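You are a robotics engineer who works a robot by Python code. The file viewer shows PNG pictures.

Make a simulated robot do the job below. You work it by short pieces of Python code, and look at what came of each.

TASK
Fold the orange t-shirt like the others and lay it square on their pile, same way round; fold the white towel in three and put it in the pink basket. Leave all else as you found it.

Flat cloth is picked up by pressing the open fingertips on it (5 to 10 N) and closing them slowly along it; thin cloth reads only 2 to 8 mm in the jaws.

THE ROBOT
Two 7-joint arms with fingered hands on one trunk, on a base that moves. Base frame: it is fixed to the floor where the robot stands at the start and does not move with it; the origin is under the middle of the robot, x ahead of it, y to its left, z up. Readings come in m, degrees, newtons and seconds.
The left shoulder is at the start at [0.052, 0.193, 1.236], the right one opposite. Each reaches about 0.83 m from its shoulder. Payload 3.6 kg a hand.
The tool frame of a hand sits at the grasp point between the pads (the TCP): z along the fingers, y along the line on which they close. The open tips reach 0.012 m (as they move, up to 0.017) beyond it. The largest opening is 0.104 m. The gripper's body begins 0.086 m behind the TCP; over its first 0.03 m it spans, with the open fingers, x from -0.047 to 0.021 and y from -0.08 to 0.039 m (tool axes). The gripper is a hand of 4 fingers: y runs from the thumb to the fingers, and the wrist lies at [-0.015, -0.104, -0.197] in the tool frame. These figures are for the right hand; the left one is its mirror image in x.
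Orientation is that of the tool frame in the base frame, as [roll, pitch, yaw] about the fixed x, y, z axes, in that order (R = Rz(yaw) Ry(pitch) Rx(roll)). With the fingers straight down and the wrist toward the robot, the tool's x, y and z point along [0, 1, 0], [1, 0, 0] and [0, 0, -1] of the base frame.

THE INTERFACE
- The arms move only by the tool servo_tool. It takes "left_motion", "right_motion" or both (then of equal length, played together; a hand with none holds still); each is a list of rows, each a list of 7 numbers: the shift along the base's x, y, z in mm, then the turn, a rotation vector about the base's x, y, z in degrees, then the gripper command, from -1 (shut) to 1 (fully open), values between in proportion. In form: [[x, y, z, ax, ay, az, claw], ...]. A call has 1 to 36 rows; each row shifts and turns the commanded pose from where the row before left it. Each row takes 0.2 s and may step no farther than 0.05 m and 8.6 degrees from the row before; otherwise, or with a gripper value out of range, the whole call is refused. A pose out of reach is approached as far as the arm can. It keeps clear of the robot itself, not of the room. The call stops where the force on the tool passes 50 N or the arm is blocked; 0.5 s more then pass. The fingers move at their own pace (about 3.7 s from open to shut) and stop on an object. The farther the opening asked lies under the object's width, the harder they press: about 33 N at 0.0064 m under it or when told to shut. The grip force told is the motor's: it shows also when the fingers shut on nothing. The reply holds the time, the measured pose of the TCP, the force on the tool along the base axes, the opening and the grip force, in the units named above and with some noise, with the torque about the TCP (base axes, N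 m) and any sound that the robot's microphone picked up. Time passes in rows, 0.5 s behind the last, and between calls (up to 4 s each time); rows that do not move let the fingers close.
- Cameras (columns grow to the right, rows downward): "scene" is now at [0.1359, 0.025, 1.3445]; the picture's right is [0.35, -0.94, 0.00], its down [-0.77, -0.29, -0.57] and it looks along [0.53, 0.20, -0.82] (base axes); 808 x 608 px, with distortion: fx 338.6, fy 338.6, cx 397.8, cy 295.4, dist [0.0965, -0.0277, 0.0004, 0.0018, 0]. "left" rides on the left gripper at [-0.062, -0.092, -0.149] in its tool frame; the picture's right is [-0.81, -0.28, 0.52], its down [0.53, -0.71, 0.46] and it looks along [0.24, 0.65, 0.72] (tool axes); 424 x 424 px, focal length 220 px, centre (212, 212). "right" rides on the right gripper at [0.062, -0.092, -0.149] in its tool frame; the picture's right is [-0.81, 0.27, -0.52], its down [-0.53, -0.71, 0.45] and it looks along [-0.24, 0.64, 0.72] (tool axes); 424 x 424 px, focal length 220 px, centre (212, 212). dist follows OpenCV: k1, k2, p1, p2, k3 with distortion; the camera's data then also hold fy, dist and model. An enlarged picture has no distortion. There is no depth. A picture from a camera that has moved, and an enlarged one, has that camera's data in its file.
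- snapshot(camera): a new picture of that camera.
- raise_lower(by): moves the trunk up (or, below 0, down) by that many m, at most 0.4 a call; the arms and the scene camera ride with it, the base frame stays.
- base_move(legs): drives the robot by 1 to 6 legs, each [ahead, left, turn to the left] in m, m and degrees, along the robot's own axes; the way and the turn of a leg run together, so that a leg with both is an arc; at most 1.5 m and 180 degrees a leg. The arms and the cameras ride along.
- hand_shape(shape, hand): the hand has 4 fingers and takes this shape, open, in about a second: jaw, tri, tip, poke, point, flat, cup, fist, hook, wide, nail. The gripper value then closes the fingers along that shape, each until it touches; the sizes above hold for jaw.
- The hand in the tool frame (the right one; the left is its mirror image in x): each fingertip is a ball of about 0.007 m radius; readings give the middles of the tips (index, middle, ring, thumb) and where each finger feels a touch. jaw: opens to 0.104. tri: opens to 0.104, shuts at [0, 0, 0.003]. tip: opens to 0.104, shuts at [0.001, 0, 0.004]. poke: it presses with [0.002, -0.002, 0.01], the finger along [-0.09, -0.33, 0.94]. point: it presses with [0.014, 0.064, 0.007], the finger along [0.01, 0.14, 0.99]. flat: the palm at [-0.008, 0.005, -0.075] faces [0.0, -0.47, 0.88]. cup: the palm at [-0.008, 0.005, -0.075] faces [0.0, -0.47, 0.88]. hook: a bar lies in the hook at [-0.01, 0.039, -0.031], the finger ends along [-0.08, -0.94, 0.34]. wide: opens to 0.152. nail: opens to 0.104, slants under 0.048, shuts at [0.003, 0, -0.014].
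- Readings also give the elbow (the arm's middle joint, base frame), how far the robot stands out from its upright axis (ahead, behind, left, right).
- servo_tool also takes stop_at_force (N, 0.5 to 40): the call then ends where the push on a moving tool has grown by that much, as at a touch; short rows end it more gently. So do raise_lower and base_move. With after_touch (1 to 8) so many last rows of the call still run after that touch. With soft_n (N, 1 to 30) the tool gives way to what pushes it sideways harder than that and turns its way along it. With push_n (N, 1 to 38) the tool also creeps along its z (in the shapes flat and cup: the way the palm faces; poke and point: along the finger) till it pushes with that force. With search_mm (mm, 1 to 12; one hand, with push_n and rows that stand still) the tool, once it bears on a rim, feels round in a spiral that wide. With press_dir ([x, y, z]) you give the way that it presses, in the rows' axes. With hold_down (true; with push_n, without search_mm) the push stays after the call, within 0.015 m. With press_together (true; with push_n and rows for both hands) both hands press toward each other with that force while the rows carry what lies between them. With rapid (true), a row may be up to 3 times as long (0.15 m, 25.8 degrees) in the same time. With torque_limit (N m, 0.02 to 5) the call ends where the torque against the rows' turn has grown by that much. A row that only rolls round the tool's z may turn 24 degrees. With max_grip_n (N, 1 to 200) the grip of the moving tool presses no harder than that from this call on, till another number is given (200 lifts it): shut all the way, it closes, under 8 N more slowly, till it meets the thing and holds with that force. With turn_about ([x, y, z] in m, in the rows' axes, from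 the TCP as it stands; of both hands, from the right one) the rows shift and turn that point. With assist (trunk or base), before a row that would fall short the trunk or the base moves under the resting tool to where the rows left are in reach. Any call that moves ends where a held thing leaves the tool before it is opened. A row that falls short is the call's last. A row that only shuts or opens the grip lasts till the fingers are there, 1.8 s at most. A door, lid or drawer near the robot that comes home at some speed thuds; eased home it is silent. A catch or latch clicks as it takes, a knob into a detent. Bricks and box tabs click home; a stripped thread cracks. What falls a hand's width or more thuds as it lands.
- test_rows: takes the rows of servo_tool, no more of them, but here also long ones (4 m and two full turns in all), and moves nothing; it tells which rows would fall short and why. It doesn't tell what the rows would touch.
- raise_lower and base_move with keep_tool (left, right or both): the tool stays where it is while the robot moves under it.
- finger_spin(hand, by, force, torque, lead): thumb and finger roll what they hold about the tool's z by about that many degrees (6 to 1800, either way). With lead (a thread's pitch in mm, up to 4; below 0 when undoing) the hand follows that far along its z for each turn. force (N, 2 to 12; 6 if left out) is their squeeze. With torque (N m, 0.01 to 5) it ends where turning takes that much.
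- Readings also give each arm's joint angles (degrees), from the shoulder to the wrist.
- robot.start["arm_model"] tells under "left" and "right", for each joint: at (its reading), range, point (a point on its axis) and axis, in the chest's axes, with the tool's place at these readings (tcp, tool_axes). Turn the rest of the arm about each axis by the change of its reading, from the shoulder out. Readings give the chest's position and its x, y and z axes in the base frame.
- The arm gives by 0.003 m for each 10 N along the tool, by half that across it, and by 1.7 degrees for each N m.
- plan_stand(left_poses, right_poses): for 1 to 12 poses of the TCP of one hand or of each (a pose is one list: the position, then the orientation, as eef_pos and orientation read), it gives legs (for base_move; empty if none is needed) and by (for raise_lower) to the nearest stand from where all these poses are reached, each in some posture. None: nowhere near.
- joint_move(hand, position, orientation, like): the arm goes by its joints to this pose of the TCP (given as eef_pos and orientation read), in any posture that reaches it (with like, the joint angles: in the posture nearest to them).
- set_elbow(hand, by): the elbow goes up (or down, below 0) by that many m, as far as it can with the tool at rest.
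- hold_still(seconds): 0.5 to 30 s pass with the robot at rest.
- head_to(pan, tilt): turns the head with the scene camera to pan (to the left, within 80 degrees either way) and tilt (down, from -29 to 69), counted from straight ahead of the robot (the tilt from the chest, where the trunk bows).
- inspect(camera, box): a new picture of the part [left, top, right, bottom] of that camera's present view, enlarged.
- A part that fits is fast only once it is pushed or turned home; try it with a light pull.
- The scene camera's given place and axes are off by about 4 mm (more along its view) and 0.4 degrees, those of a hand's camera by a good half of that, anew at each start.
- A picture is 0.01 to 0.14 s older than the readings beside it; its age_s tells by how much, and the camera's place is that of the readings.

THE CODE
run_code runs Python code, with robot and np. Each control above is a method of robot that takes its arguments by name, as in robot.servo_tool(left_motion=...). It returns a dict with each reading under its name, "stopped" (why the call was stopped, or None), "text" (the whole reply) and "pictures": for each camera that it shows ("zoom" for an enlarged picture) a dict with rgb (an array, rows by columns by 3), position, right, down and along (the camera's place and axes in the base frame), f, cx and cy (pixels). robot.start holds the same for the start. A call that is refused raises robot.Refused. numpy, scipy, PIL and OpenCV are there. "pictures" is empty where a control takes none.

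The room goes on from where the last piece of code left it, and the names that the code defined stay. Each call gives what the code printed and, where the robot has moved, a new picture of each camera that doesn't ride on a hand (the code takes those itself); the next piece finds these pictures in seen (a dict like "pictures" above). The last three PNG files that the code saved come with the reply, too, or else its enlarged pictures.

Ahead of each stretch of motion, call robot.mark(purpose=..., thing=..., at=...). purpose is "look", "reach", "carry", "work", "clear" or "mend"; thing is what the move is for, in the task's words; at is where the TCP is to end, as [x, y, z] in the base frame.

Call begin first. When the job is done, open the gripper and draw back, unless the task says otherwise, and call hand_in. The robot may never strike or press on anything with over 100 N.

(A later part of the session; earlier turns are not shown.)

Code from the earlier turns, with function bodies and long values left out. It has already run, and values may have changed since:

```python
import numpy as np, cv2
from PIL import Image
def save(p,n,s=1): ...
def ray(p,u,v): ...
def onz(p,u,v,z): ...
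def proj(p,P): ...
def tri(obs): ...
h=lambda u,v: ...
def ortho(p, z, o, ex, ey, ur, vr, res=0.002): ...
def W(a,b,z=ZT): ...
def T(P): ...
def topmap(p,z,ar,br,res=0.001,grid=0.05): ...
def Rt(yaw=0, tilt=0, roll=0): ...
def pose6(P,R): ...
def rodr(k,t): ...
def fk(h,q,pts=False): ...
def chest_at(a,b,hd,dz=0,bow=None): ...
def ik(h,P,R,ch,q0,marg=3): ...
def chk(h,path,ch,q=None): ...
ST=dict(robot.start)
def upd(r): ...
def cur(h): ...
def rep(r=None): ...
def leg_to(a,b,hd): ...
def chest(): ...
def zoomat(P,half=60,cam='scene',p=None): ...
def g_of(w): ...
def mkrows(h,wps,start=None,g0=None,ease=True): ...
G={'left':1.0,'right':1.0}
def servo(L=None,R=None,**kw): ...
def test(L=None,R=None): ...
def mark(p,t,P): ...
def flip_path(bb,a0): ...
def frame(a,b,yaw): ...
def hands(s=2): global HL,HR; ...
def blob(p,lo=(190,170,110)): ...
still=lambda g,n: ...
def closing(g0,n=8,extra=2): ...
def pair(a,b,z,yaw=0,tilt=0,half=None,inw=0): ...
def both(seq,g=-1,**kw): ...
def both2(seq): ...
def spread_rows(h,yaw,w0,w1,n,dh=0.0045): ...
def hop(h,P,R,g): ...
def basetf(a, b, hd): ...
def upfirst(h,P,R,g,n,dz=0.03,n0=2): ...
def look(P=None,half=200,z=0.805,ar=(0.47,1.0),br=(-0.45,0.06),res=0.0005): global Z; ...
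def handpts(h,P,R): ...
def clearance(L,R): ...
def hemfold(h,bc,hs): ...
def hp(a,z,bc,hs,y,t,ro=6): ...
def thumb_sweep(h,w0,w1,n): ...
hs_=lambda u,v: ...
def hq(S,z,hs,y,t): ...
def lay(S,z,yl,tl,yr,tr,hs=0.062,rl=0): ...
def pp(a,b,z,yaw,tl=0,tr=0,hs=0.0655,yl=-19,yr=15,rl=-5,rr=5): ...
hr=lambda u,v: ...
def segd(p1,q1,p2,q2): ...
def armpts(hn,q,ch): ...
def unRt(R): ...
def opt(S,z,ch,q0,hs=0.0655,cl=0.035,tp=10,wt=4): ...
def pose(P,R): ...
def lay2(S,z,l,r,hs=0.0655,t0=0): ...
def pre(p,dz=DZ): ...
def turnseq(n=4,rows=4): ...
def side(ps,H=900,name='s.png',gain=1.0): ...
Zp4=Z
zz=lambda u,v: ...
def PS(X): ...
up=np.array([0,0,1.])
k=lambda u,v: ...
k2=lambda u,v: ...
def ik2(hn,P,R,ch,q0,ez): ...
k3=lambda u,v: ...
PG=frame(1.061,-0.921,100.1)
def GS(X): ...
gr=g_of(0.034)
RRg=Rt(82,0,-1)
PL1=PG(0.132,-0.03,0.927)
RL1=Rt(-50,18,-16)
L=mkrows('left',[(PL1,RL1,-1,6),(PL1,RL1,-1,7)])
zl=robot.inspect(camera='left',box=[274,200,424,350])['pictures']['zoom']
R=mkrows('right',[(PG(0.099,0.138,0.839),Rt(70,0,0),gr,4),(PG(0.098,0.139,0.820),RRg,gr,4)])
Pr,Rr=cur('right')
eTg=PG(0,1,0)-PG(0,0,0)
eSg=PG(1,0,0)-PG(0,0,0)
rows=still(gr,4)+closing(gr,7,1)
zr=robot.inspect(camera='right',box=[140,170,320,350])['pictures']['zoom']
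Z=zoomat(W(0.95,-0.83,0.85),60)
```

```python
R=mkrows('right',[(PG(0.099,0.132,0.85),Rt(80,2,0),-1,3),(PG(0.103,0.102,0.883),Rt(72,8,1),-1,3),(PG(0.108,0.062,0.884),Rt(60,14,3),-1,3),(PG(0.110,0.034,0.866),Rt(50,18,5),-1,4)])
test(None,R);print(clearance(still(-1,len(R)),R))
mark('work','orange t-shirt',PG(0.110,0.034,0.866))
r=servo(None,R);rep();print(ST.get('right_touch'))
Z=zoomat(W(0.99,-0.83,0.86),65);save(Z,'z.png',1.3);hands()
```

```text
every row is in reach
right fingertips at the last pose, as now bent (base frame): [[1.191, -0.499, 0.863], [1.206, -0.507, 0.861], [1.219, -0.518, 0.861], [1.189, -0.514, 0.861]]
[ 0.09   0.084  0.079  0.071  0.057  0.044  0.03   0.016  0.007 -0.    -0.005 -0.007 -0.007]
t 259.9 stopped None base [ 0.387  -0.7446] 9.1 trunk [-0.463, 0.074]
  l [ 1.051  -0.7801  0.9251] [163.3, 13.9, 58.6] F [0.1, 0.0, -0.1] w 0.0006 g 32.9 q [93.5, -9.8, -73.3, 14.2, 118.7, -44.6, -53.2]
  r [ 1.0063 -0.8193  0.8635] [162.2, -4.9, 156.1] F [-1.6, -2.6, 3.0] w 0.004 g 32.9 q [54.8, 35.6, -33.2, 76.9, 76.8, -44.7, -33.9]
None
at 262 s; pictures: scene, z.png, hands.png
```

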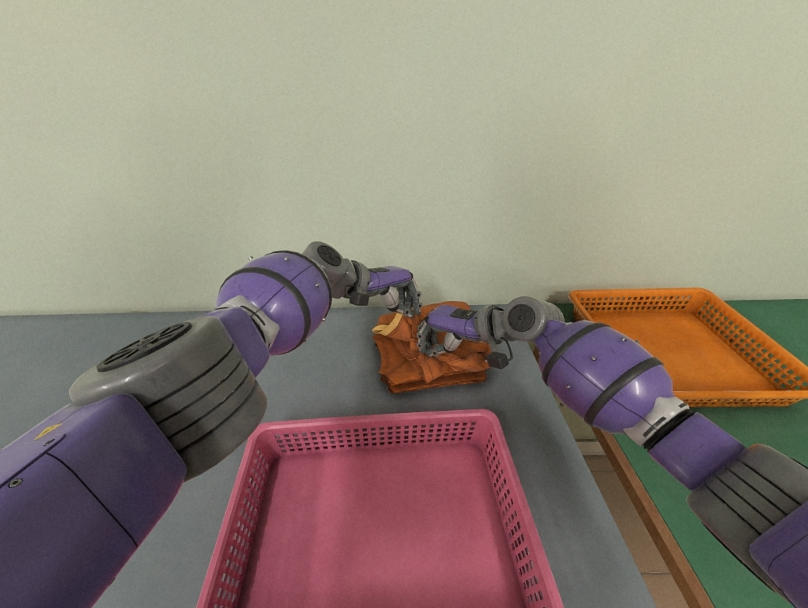

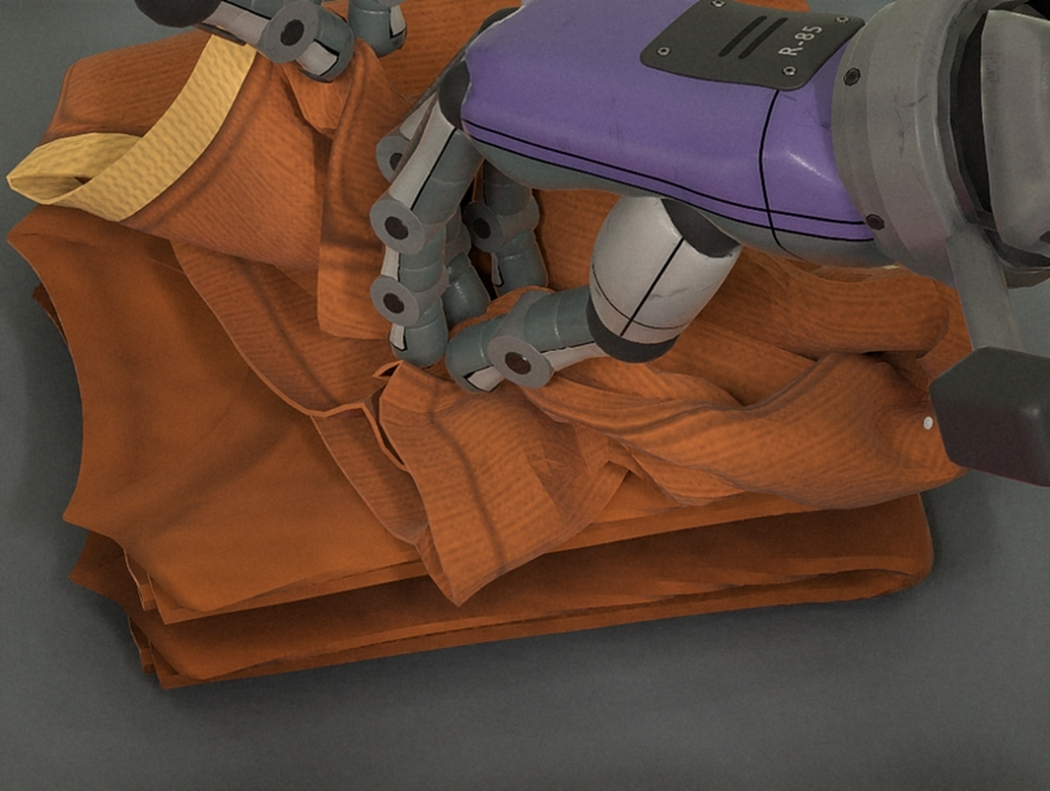

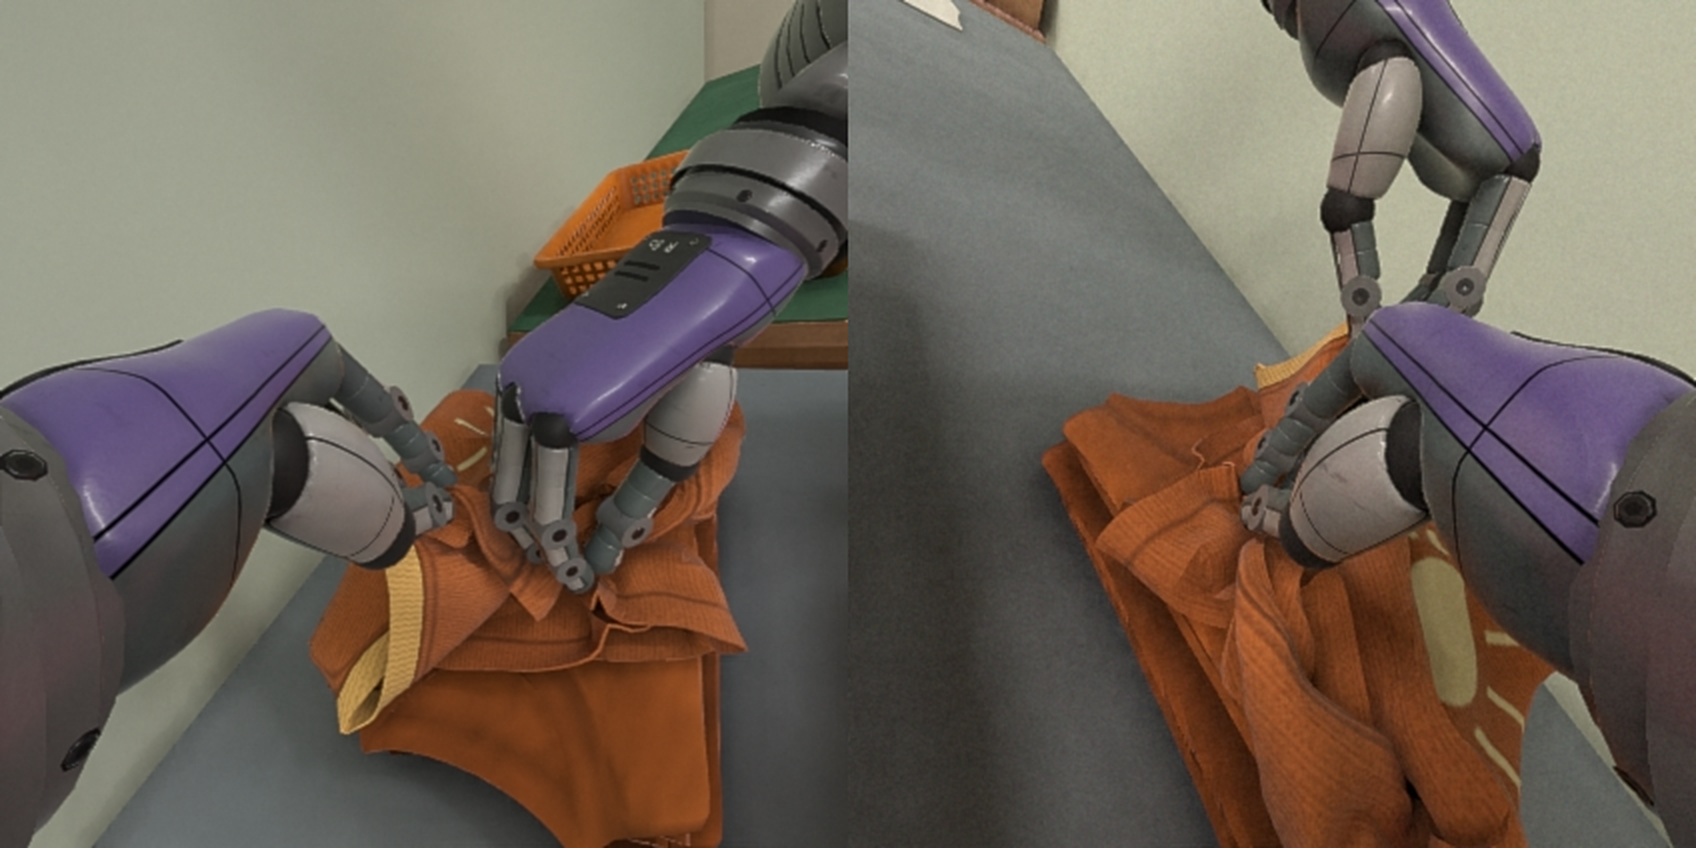

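```python
Pr,Rr=cur('right');gr=g_of(0.019)
yh=Rr[:,1].copy();yh[2]=0;yh/=np.linalg.norm(yh)
P1=Pr+0.003*up-0.005*eTg;P2=P1+0.005*yh+0.002*up
R=mkrows('right',[(P1,Rr,-1,1),(P2,Rr,gr,3),(P2,Rr,gr,2)],ease=False)
R+=mkrows('right',[(P2+0.03*up-0.008*eSg+0.004*eTg,Rt(50,14,5),gr,3),(PG(0.03,0.075,0.93),Rt(50,10,5),gr,4),(PG(-0.05,0.09,0.935),Rt(50,8,5),gr,4)],start=(P2,Rr),g0=gr)
test(None,R);print(clearance(still(-1,len(R)),R))
mark('clear','orange t-shirt',PG(-0.05,0.09,0.935))
r=servo(None,R);rep()
Z=zoomat(W(1.0,-0.83,0.86),70);save(Z,'z.png',1.3);hands()
```

```text
every row is in reach
right fingertips at the last pose, as now bent (base frame): [[1.213, -0.667, 0.931], [1.227, -0.674, 0.931], [1.24, -0.687, 0.931], [1.212, -0.681, 0.932]]
[-0.009 -0.011 -0.013 -0.014 -0.014 -0.014 -0.016 -0.014 -0.008  0.006  0.033  0.061  0.085  0.106  0.127  0.144  0.154]
t 271.5 stopped None base [ 0.387  -0.7446] 9.1 trunk [-0.463, 0.074]
  l [ 1.0513 -0.7798  0.9251] [163.3, 14.0, 58.5] F [0.2, -0.4, 0.1] w 0.0 g 26.0 q [93.7, -10.6, -72.8, 12.3, 119.1, -45.1, -54.4]
  r [ 0.9807 -0.986   0.933 ] [172.2, -5.2, 155.9] F [-0.3, -1.5, 0.3] w 0.0194 g 0.0 q [55.9, 54.9, -26.3, 79.3, 90.4, -63.0, -38.9]
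at 273 s; pictures: scene, z.png, hands.png
```

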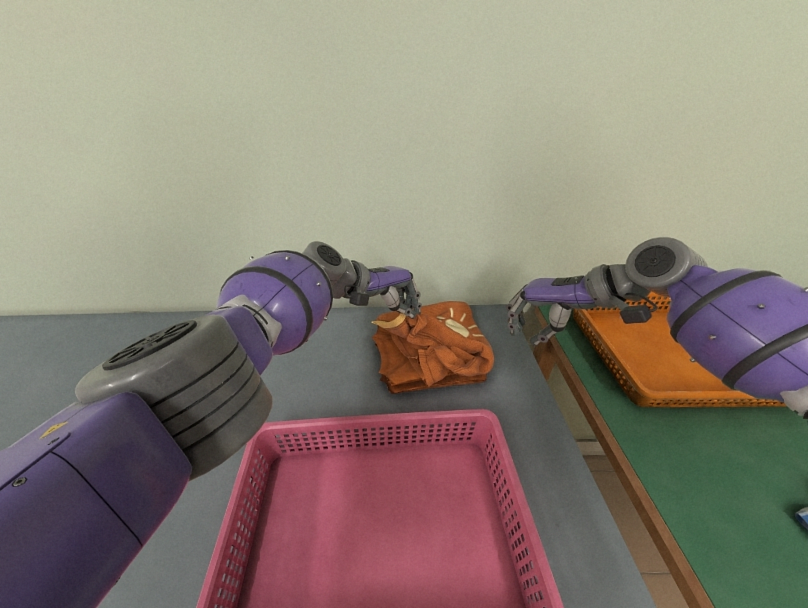

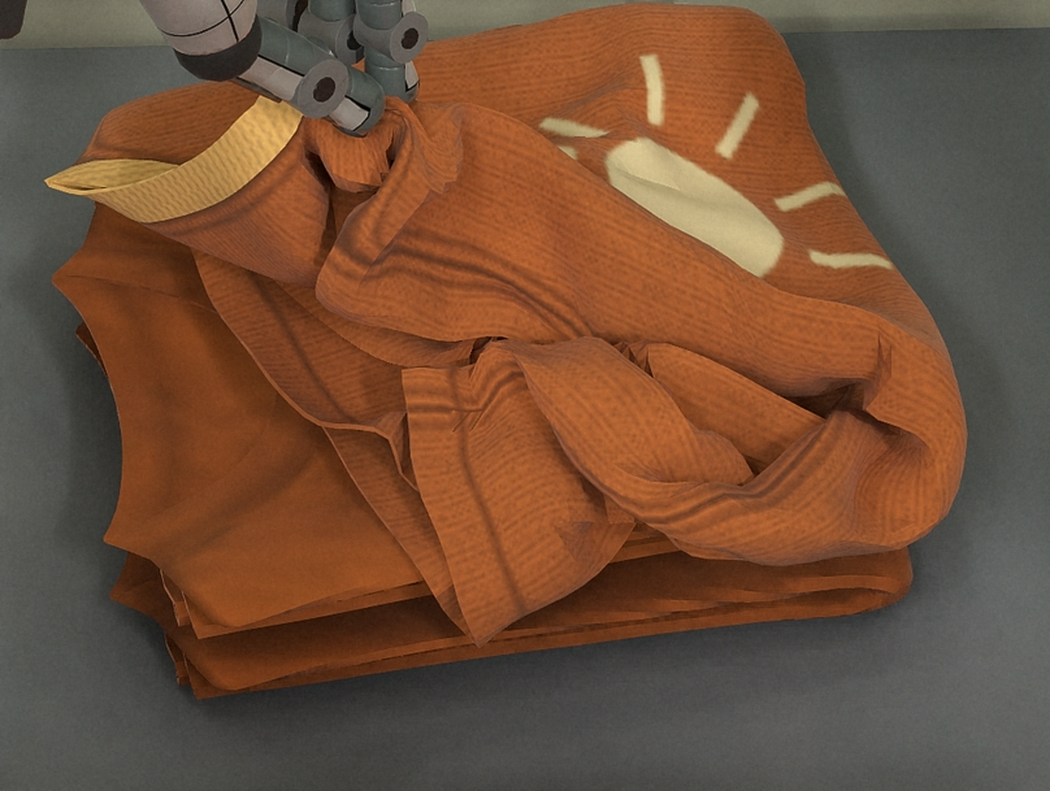

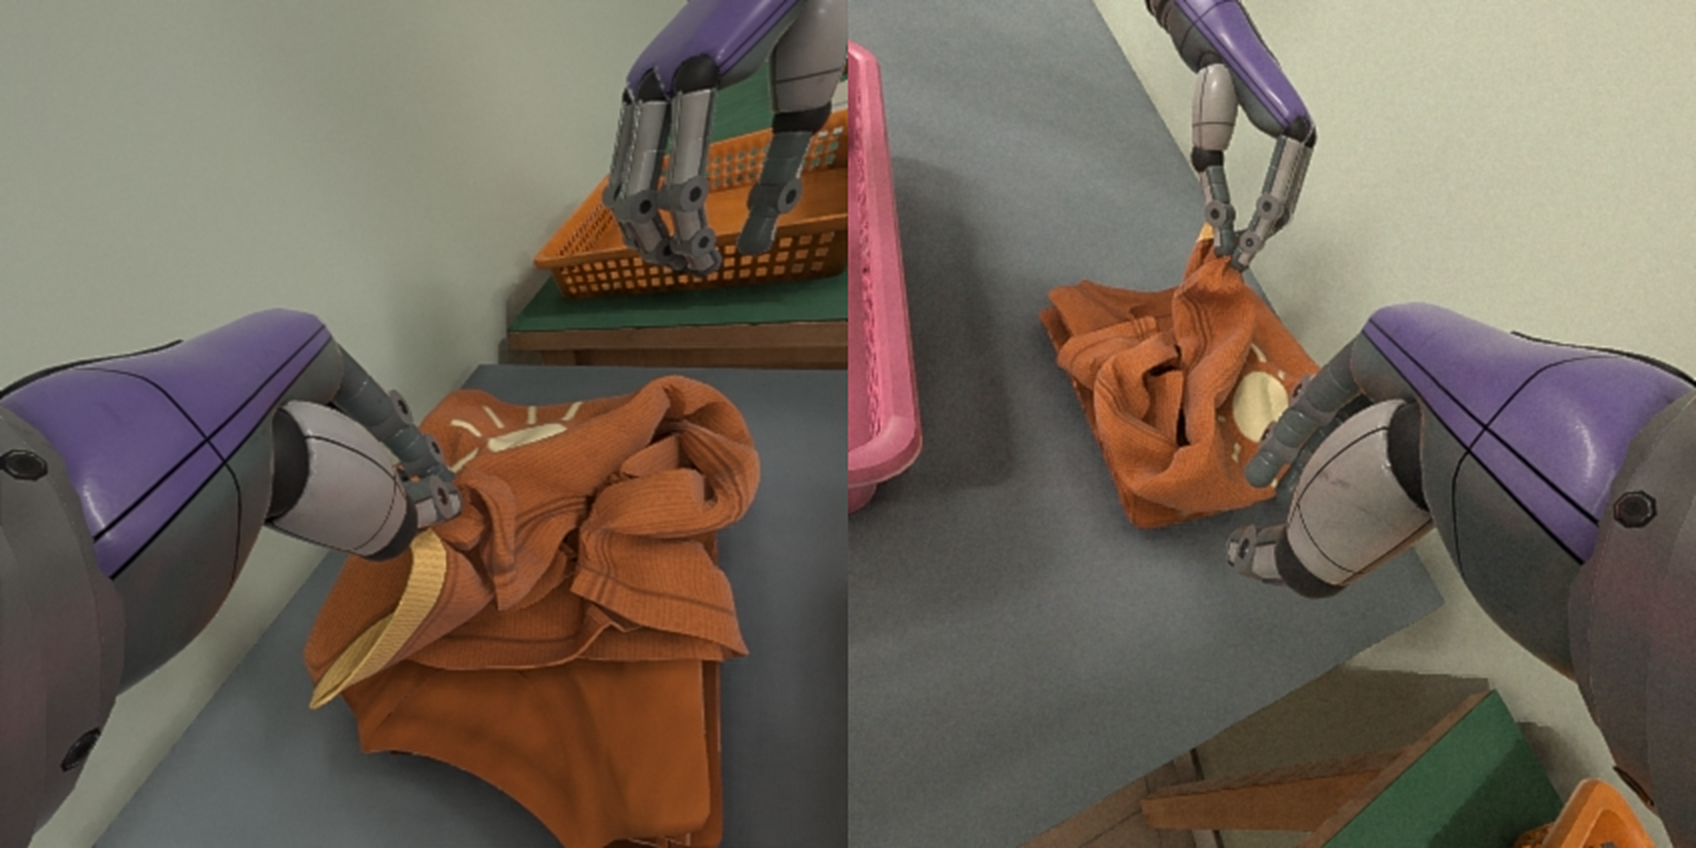

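```python
print(ST['left_fingertips'],ST.get('left_touch'),[l for l in ST['text'].split('\n') if 'sound' in l or 'heard' in l],GS(cur('left')[0]))
L=mkrows('left',[(PG(0.150,0.02,0.928),Rt(-48,16,-12),-1,4),(PG(0.167,0.053,0.902),Rt(-50,14,-6),-1,4),(PG(0.177,0.071,0.870),Rt(-50,12,0),-1,4)])
test(L,None)
mark('work','orange t-shirt',PG(0.177,0.071,0.870))
r=servo(L,None);rep()
Z=zoomat(W(1.02,-0.82,0.86),80);save(Z,'z.png',1.3);hands()
```

```text
[[-0.007, 0.0133, 0.0057], [0.0106, 0.0, 0.0005], [0.0269, 0.0022, 0.0], [-0.0066, 0.0012, 0.0004]] None [] [ 0.141 -0.015  0.925]
every row is in reach
left fingertips at the last pose, as now bent (base frame): [[1.139, -0.481, 0.867], [1.133, -0.457, 0.87], [1.146, -0.445, 0.87], [1.13, -0.473, 0.87]]
t 276.0 stopped None base [ 0.387  -0.7446] 9.1 trunk [-0.463, 0.074]
  l [ 0.9601 -0.7595  0.8704] [167.9, -0.2, 55.8] F [0.2, -0.1, 0.1] w 0.0 g 32.9 q [96.7, 15.6, -103.9, 73.1, 76.6, -20.0, 4.9]
  r [ 0.9809 -0.986   0.9335] [172.2, -5.1, 155.9] F [-0.4, -1.4, 0.3] w 0.0194 g 0.1 q [56.1, 55.0, -26.4, 79.4, 90.3, -63.0, -38.7]
at 279 s; pictures: scene, z.png, hands.png
```

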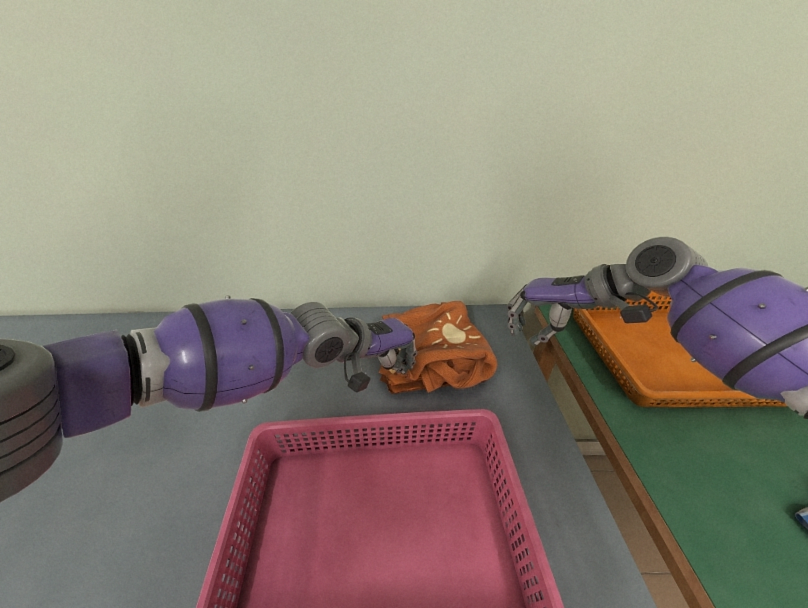

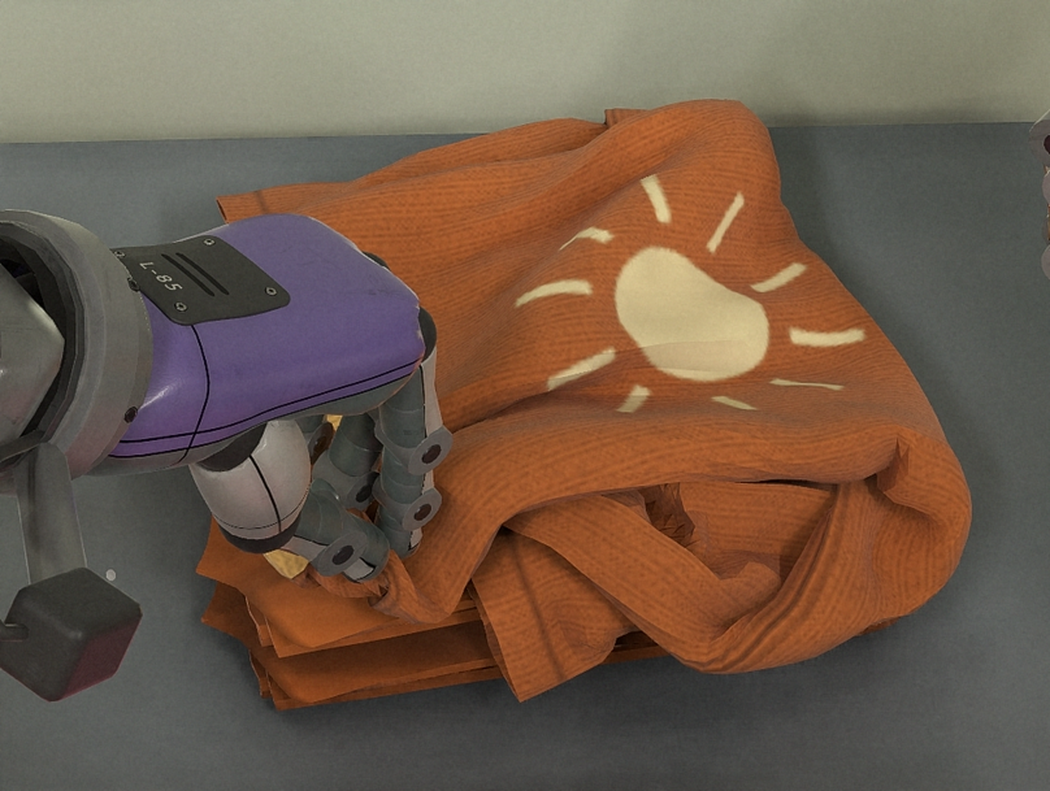

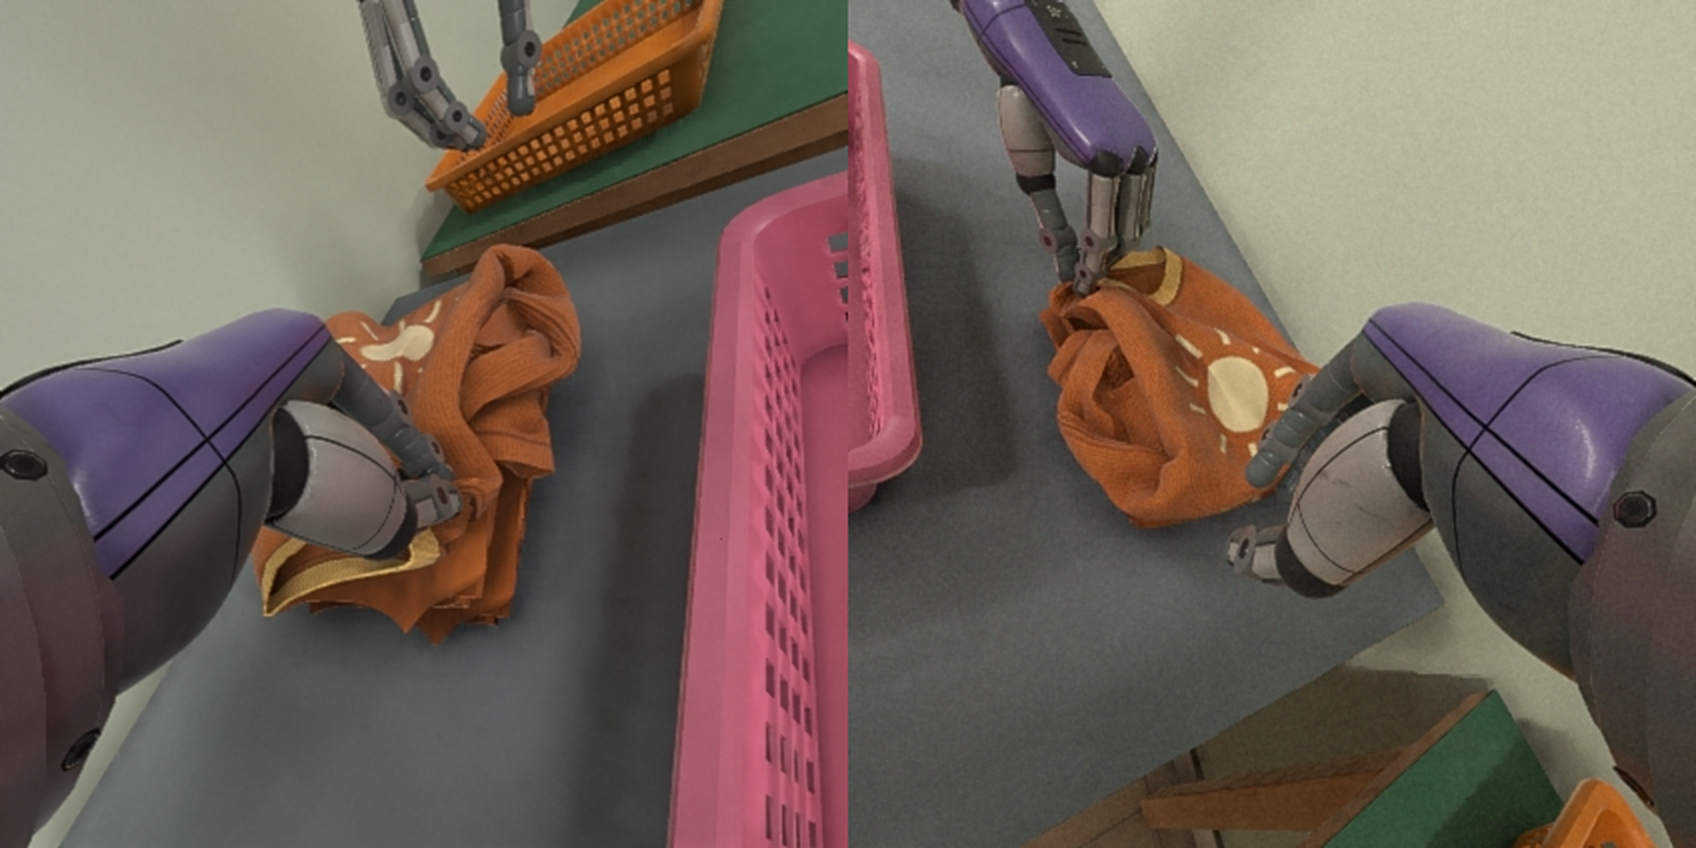

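```python
zl=robot.inspect(camera='left',box=[150,105,330,285])['pictures']['zoom'];side([zl],1060,name='s6.png',gain=1.5)
zr=robot.inspect(camera='right',box=[85,110,245,270])['pictures']['zoom'];side([zr],1060,name='s7.png',gain=1.7)
```

```text
at 279 s; pictures: s6.png, s7.png
```

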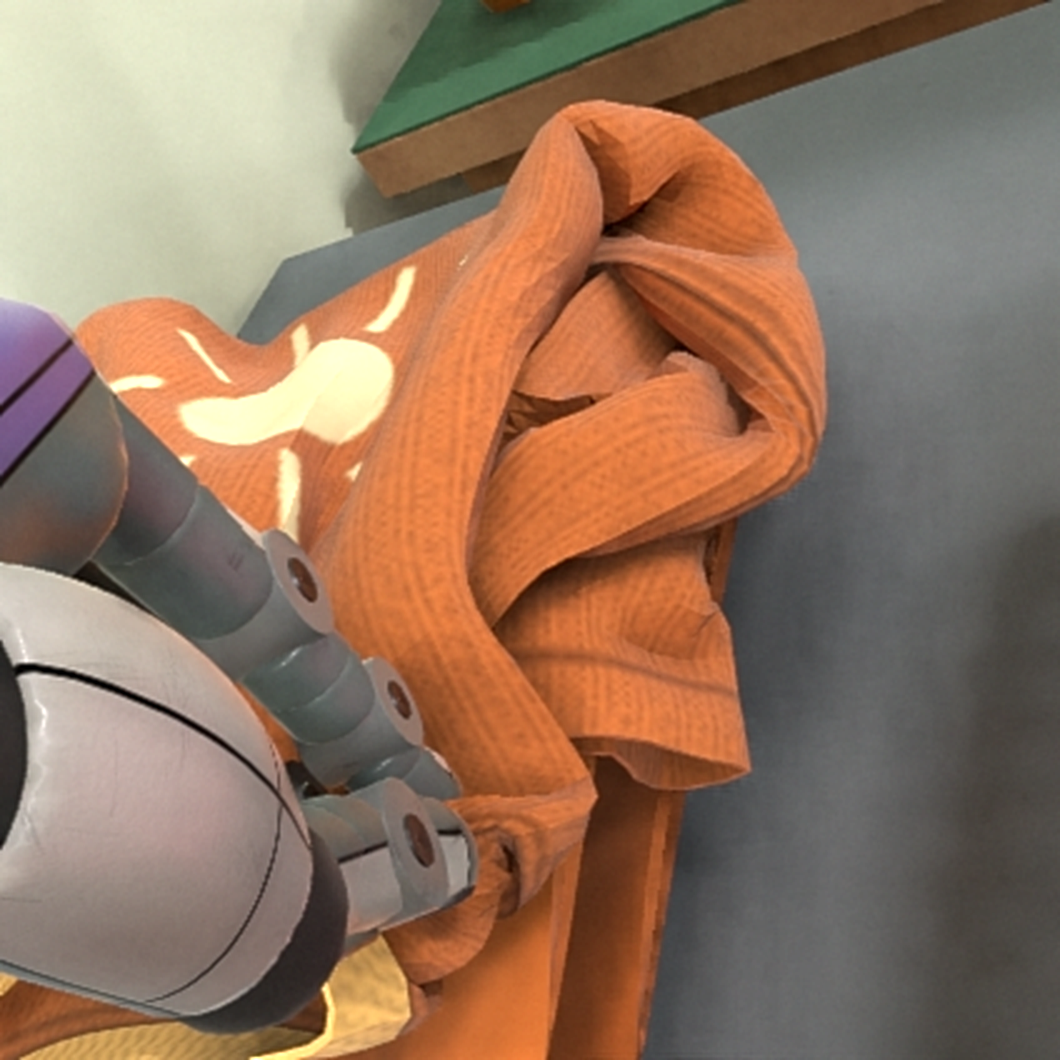

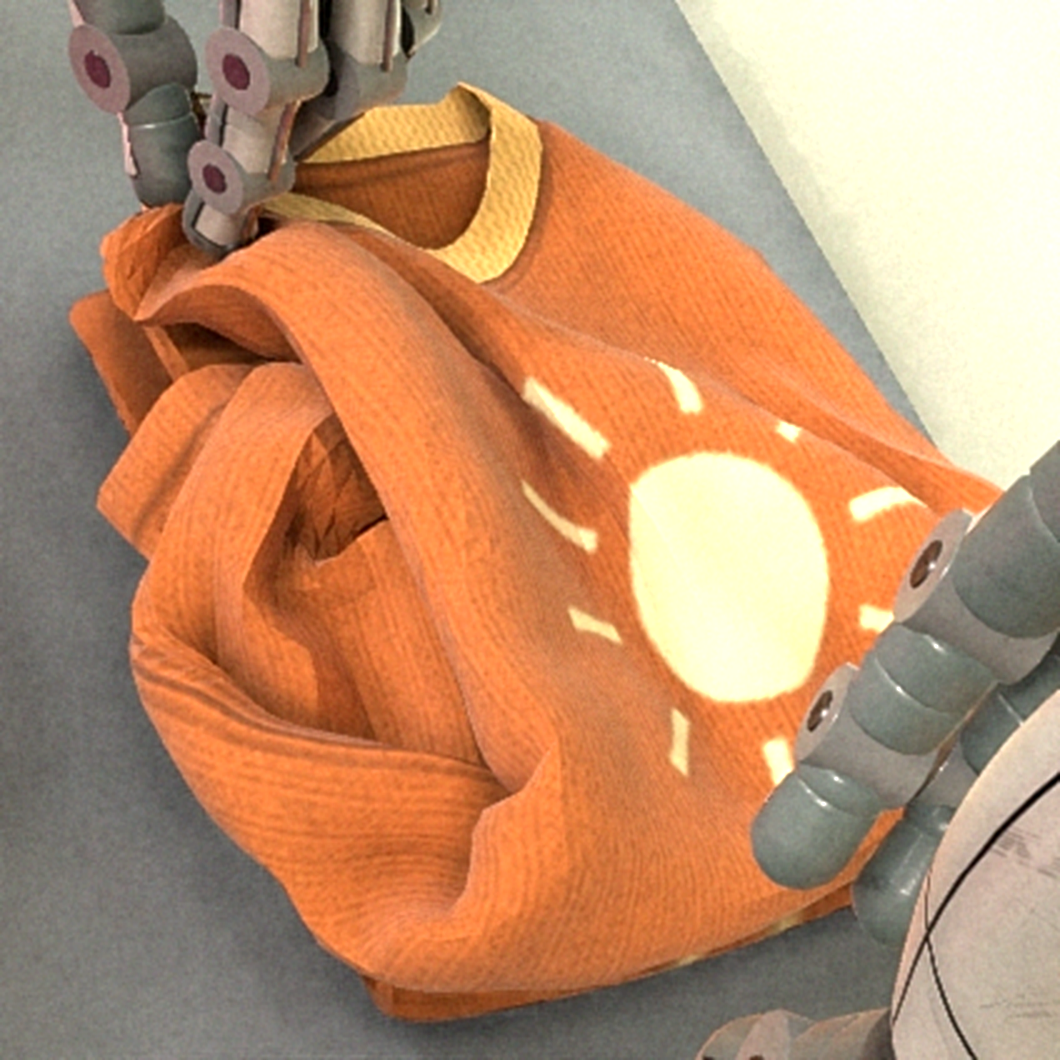

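```python
pts={'hem corner':[(zl,*k(748,770)),(zr,*k(98,500)),(Z,*zz(521,701))],
'bulge':[(zl,*k(805,440)),(zr,*k(135,635)),(Z,*zz(705,668))],
'seam under':[(zl,*k(600,255)),(zr,*k(497,780)),(Z,*zz(855,485))],
'ear top':[(zl,*k(567,118)),(zr,*k(553,745)),(Z,*zz(898,437))],
'chest edge':[(zl,*k(470,585)),(zr,*k(303,365)),(Z,*zz(502,530))],
'D':[(zl,*k(596,797)),(zr,*k(138,320)),(Z,*zz(440,622))],
'ray near':[(zl,*k(412,268)),(zr,*k(685,772)),(Z,*zz(842,387))],
'ray far':[(zl,*k(180,330)),(Z,*zz(740,194))],
'ray left':[(zl,*k(286,450)),(zr,*k(606,452)),(Z,*zz(612,354))],
'ray far2':[(zr,*k(855,512)),(Z,*zz(664,221))],
'collar far':[(HL,*h(265,613)),(zr,*k(460,84))],
'collar near':[(zl,*k(330,1043)),(Z,*zz(265,556))]}
for n_,o in pts.items():
    X,e=tri(o);print(n_,T(X).round(3),GS(X),e)
print('far hem corner',[GS(onz(Z,*zz(218,198),z)) for z in(0.845,0.86)],'far edge',[GS(onz(Z,*zz(u,v),0.86)) for u,v in[(400,160),(570,118),(607,110),(700,100),(770,130)]])
print('pile',[GS(onz(Z,*zz(u,v),z)) for u,v,z in[(277,709,0.803),(500,675,0.803),(197,571,0.832)]])
```

```text
hem corner [ 0.94  -0.81   0.821] [0.13  0.1   0.821] [0.0007, 0.0006, 0.0002]
bulge [ 0.934 -0.863  0.843] [0.08  0.114 0.843] [0.0017, 0.0009, 0.0019]
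seam under [ 0.986 -0.912  0.859] [0.022 0.073 0.859] [0.0011, 0.0006, 0.0008]
ear top [ 0.983 -0.921  0.885] [0.014 0.077 0.885] [0.0016, 0.0006, 0.0019]
chest edge [ 0.97  -0.811  0.866] [0.125 0.07  0.866] [0.005, 0.0025, 0.0061]
D [ 0.946 -0.787  0.85 ] [0.152 0.089 0.85 ] [0.0002, 0.0004, 0.0004]
ray near [ 1.026 -0.914  0.864] [0.013 0.033 0.864] [0.009, 0.0043, 0.0047]
ray far [ 1.092 -0.894  0.882] [ 0.021 -0.035  0.882] [0.001, 0.001]
ray left [ 1.024 -0.844  0.878] [0.082 0.023 0.878] [0.0016, 0.0006, 0.0012]
ray far2 [ 1.076 -0.867  0.885] [ 0.051 -0.024  0.885] [0.0005, 0.0005]
collar far [ 1.04  -0.697  0.865] [ 0.225 -0.018  0.865] [0.0004, 0.0004]
collar near [ 0.956 -0.737  0.87 ] [0.2   0.071 0.87 ] [0.0013, 0.0013]
far hem corner [array([ 0.183, -0.108,  0.845]), array([ 0.185, -0.091,  0.86 ])] far edge [array([ 0.12 , -0.098,  0.86 ]), array([ 0.055, -0.108,  0.86 ]), array([ 0.041, -0.11 ,  0.86 ]), array([ 0.006, -0.108,  0.86 ]), array([-0.012, -0.087,  0.86 ])]
pile [array([0.198, 0.075, 0.803]), array([0.129, 0.077, 0.803]), array([0.215, 0.043, 0.832])]
at 279 s; pictures: none, as the robot has not moved
```

```python
gr=g_of(0.06)
L=mkrows('left',[(W(0.975,-0.69,0.92),Rt(-50,16,-3),-1,4),(W(0.975,-0.53,0.97),Rt(-46,22,-5),-1,6),(W(0.94,-0.35,1.02),Rt(-38,28,-5),-1,7)])
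Pr,Rr=cur('right')
R=mkrows('right',[(Pr+0.002*up,Rr,G['right'],5),(W(1.0,-0.92,0.95),Rt(45,8,3),g_of(0.04),6),(W(1.02,-0.86,0.93),Rt(40,6,0),gr,6)])
test(L,R)
mark('mend','orange t-shirt',W(0.94,-0.35,1.02))
r=servo(L,R);rep()
Z=zoomat(W(1.0,-0.62,0.86),170);save(Z,'z.png',1.3);hands()
```

```text
every row is in reach
left fingertips at the last pose, as now bent (base frame): [[1.011, -0.091, 1.022], [1.001, -0.069, 1.018], [1.01, -0.054, 1.017], [0.999, -0.085, 1.021]]
right fingertips at the last pose, as now bent (base frame): [[1.221, -0.531, 0.927], [1.235, -0.54, 0.927], [1.25, -0.549, 0.931], [1.207, -0.562, 0.925]]
t 282.8 stopped None base [ 0.387  -0.7446] 9.1 trunk [-0.463, 0.074]
  l [ 0.9395 -0.3495  1.02  ] [152.2, 5.2, 67.9] F [0.6, -0.1, 0.0] w 0.0 g 32.9 q [83.2, 60.4, -62.1, 67.3, 135.2, -49.3, -64.7]
  r [ 1.0202 -0.8599  0.9297] [174.1, 0.0, 146.0] F [-0.8, -0.5, 0.1] w 0.0586 g 0.0 q [64.9, 41.0, -37.7, 85.3, 59.6, -59.3, -7.2]
at 284 s; pictures: scene, z.png, hands.png
```

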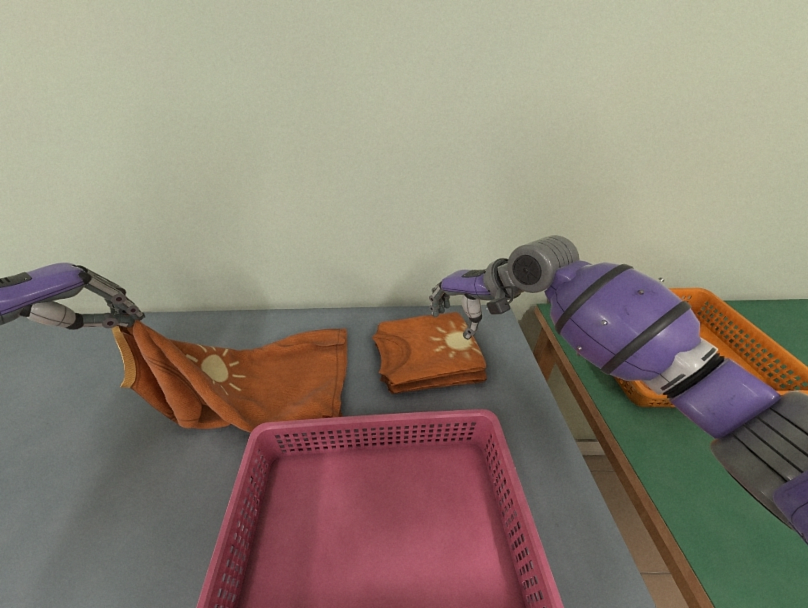

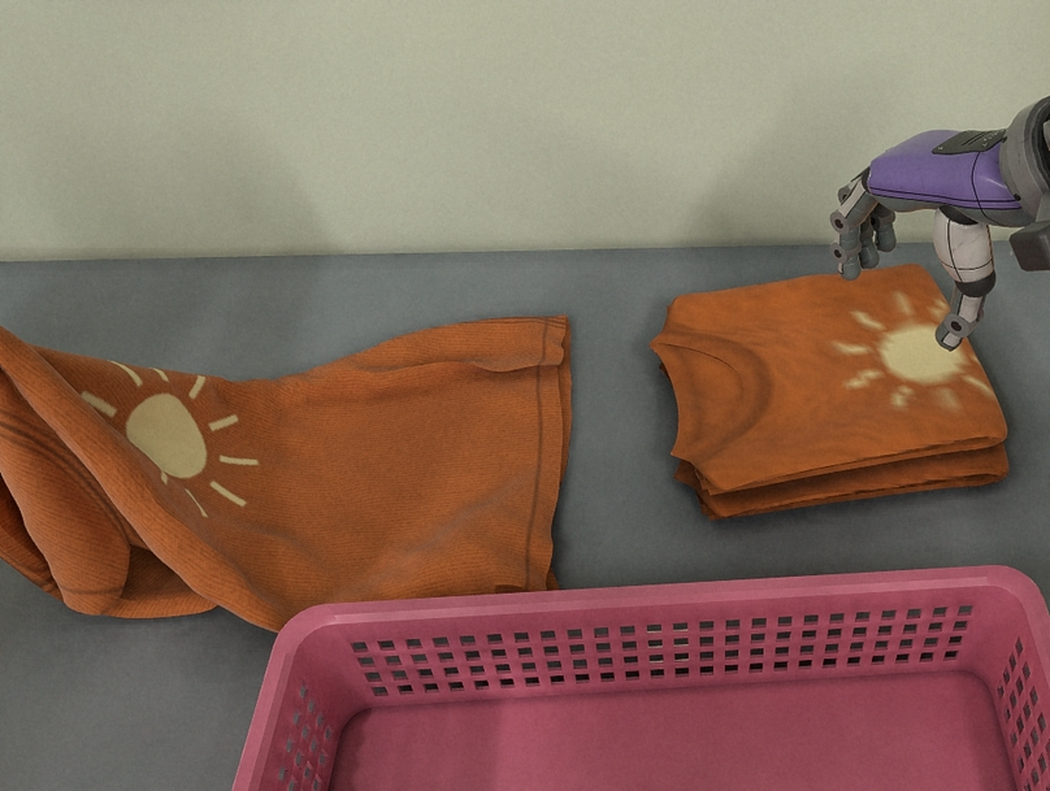

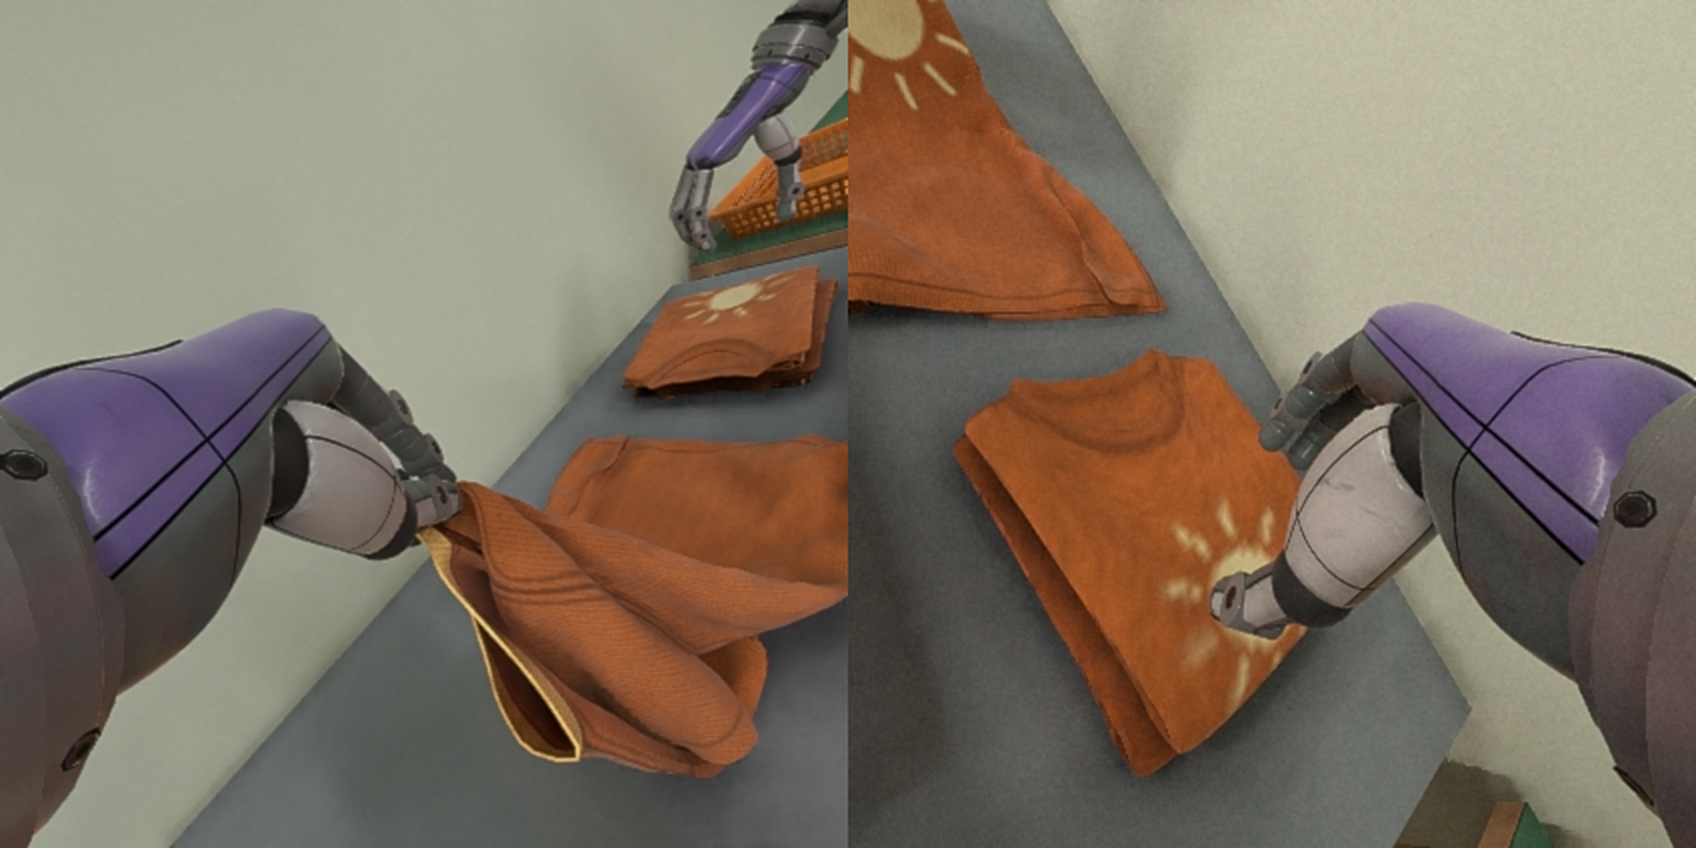

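```python
Zq=zoomat(W(1.01,-0.76,0.88),130)
Image.fromarray(np.hstack([topmap(Zp4,0.834,(0.88,1.18),(-0.97,-0.65),0.0005),topmap(Zq,0.834,(0.88,1.18),(-0.97,-0.65),0.0005)])).save('map.png')
for nm,o in {'collar far':[(Z,*zz(650,344)),(HR,*hr(1152,349))],'collar near':[(Z,*zz(671,455)),(HR,*hr(1013,379))],'fold near':[(Z,*zz(1005,435)),(HR,*hr(1183,752))]}.items():
    X,e=tri(o);print(nm,T(X).round(3),e)
for u,v in[(650,344),(671,455),(1005,435),(920,266),(676,297)]: print(T(onz(Z,*zz(u,v),0.834)).round(3))
for u,v in[(290,305),(291,419),(641,433),(580,241),(327,257)]: print('orig',T(onz(Zp4,u,v,0.834)).round(3))
```

```text
collar far [ 1.077 -0.7    0.833] [0.0003, 0.0003]
collar near [ 0.979 -0.717  0.833] [0.0007, 0.0007]
fold near [ 0.987 -0.93   0.835] [0.0014, 0.0014]
[ 1.077 -0.7    0.834]
[ 0.979 -0.716  0.834]
[ 0.988 -0.929  0.834]
[ 1.154 -0.903  0.834]
[ 1.125 -0.718  0.834]
orig [ 1.061 -0.682  0.834]
orig [ 0.964 -0.687  0.834]
orig [ 0.947 -0.901  0.834]
orig [ 1.12  -0.892  0.834]
orig [ 1.108 -0.706  0.834]
at 284 s; pictures: map.png
```

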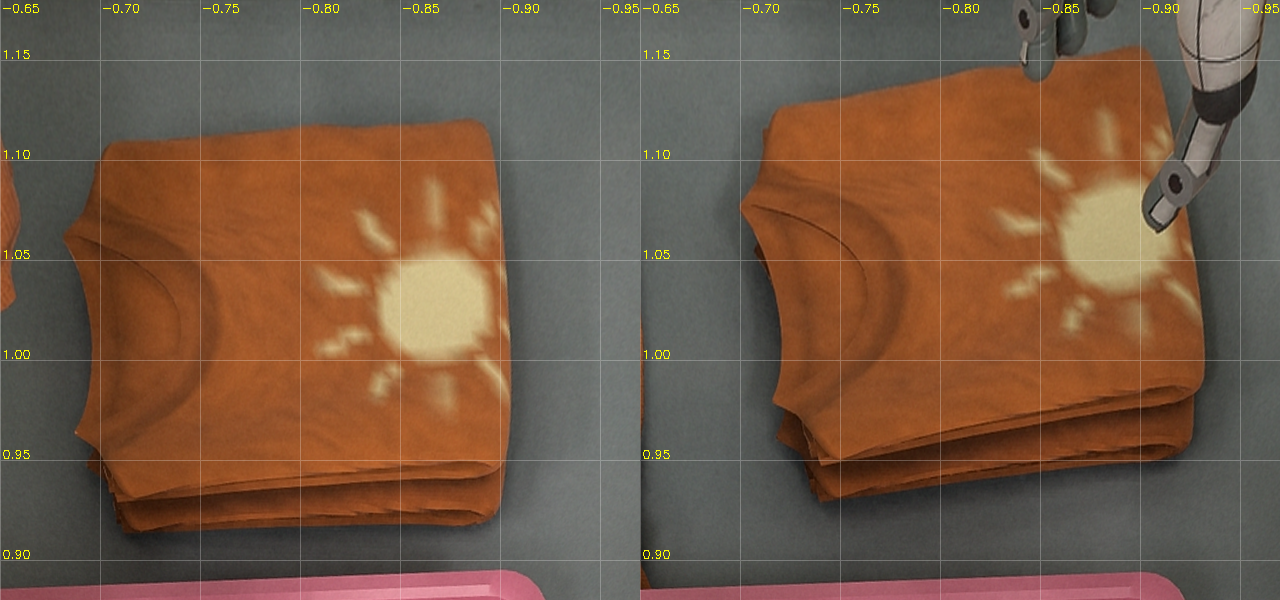

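```python
gr=g_of(0.07);Rp=Rt(40,1,0)
R=mkrows('right',[(W(1.045,-0.82,0.885),Rp,gr,3),(W(1.049,-0.812,0.858),Rp,gr,3)])
mark('mend','pile of t-shirts',W(1.023,-0.7905,0.853))
r=servo(None,R);rep()
P0,R0=cur('right');d=W(1.023,-0.7905,0)-W(1.0495,-0.812,0)
rows=still(gr,4)+[[*map(float,d*1000/6),0,0,-1.0,gr] for i in range(6)]
r=servo(None,rows,push_n=7);rep();print(ST.get('right_touch'))
Zq=zoomat(W(1.01,-0.76,0.88),130)
Image.fromarray(np.hstack([topmap(Zp4,0.834,(0.88,1.18),(-0.97,-0.65),0.0005),topmap(Zq,0.834,(0.88,1.18),(-0.97,-0.65),0.0005)])).save('map.png')
```

```text
t 285.1 stopped None base [ 0.387  -0.7446] 9.1 trunk [-0.463, 0.074]
  l [ 0.9397 -0.3497  1.0197] [152.2, 5.2, 67.9] F [0.4, -0.6, -0.4] w 0.0 g 33.4 q [83.3, 60.3, -62.2, 67.2, 135.1, -49.3, -64.7]
  r [ 1.0494 -0.8122  0.8574] [178.9, -0.1, 145.8] F [-0.5, -0.4, 0.2] w 0.0686 g 0.0 q [69.8, 27.0, -43.1, 63.8, 54.9, -55.1, -12.7]
t 287.7 stopped None base [ 0.387  -0.7446] 9.1 trunk [-0.463, 0.074]
  l [ 0.9395 -0.35    1.0198] [152.2, 5.2, 67.9] F [0.4, -0.5, -0.2] w 0.0 g 32.7 q [83.2, 60.3, -62.2, 67.2, 135.1, -49.4, -64.7]
  r [ 1.0245 -0.7913  0.8492] [178.8, 0.0, 140.0] F [1.0, -1.4, 6.5] w 0.0689 g 0.0 q [65.1, 27.2, -43.7, 73.6, 44.0, -56.3, 3.0]
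[None, None, None, [0.003, -0.0471, 0.0114]]
at 288 s; pictures: scene, map.png
```

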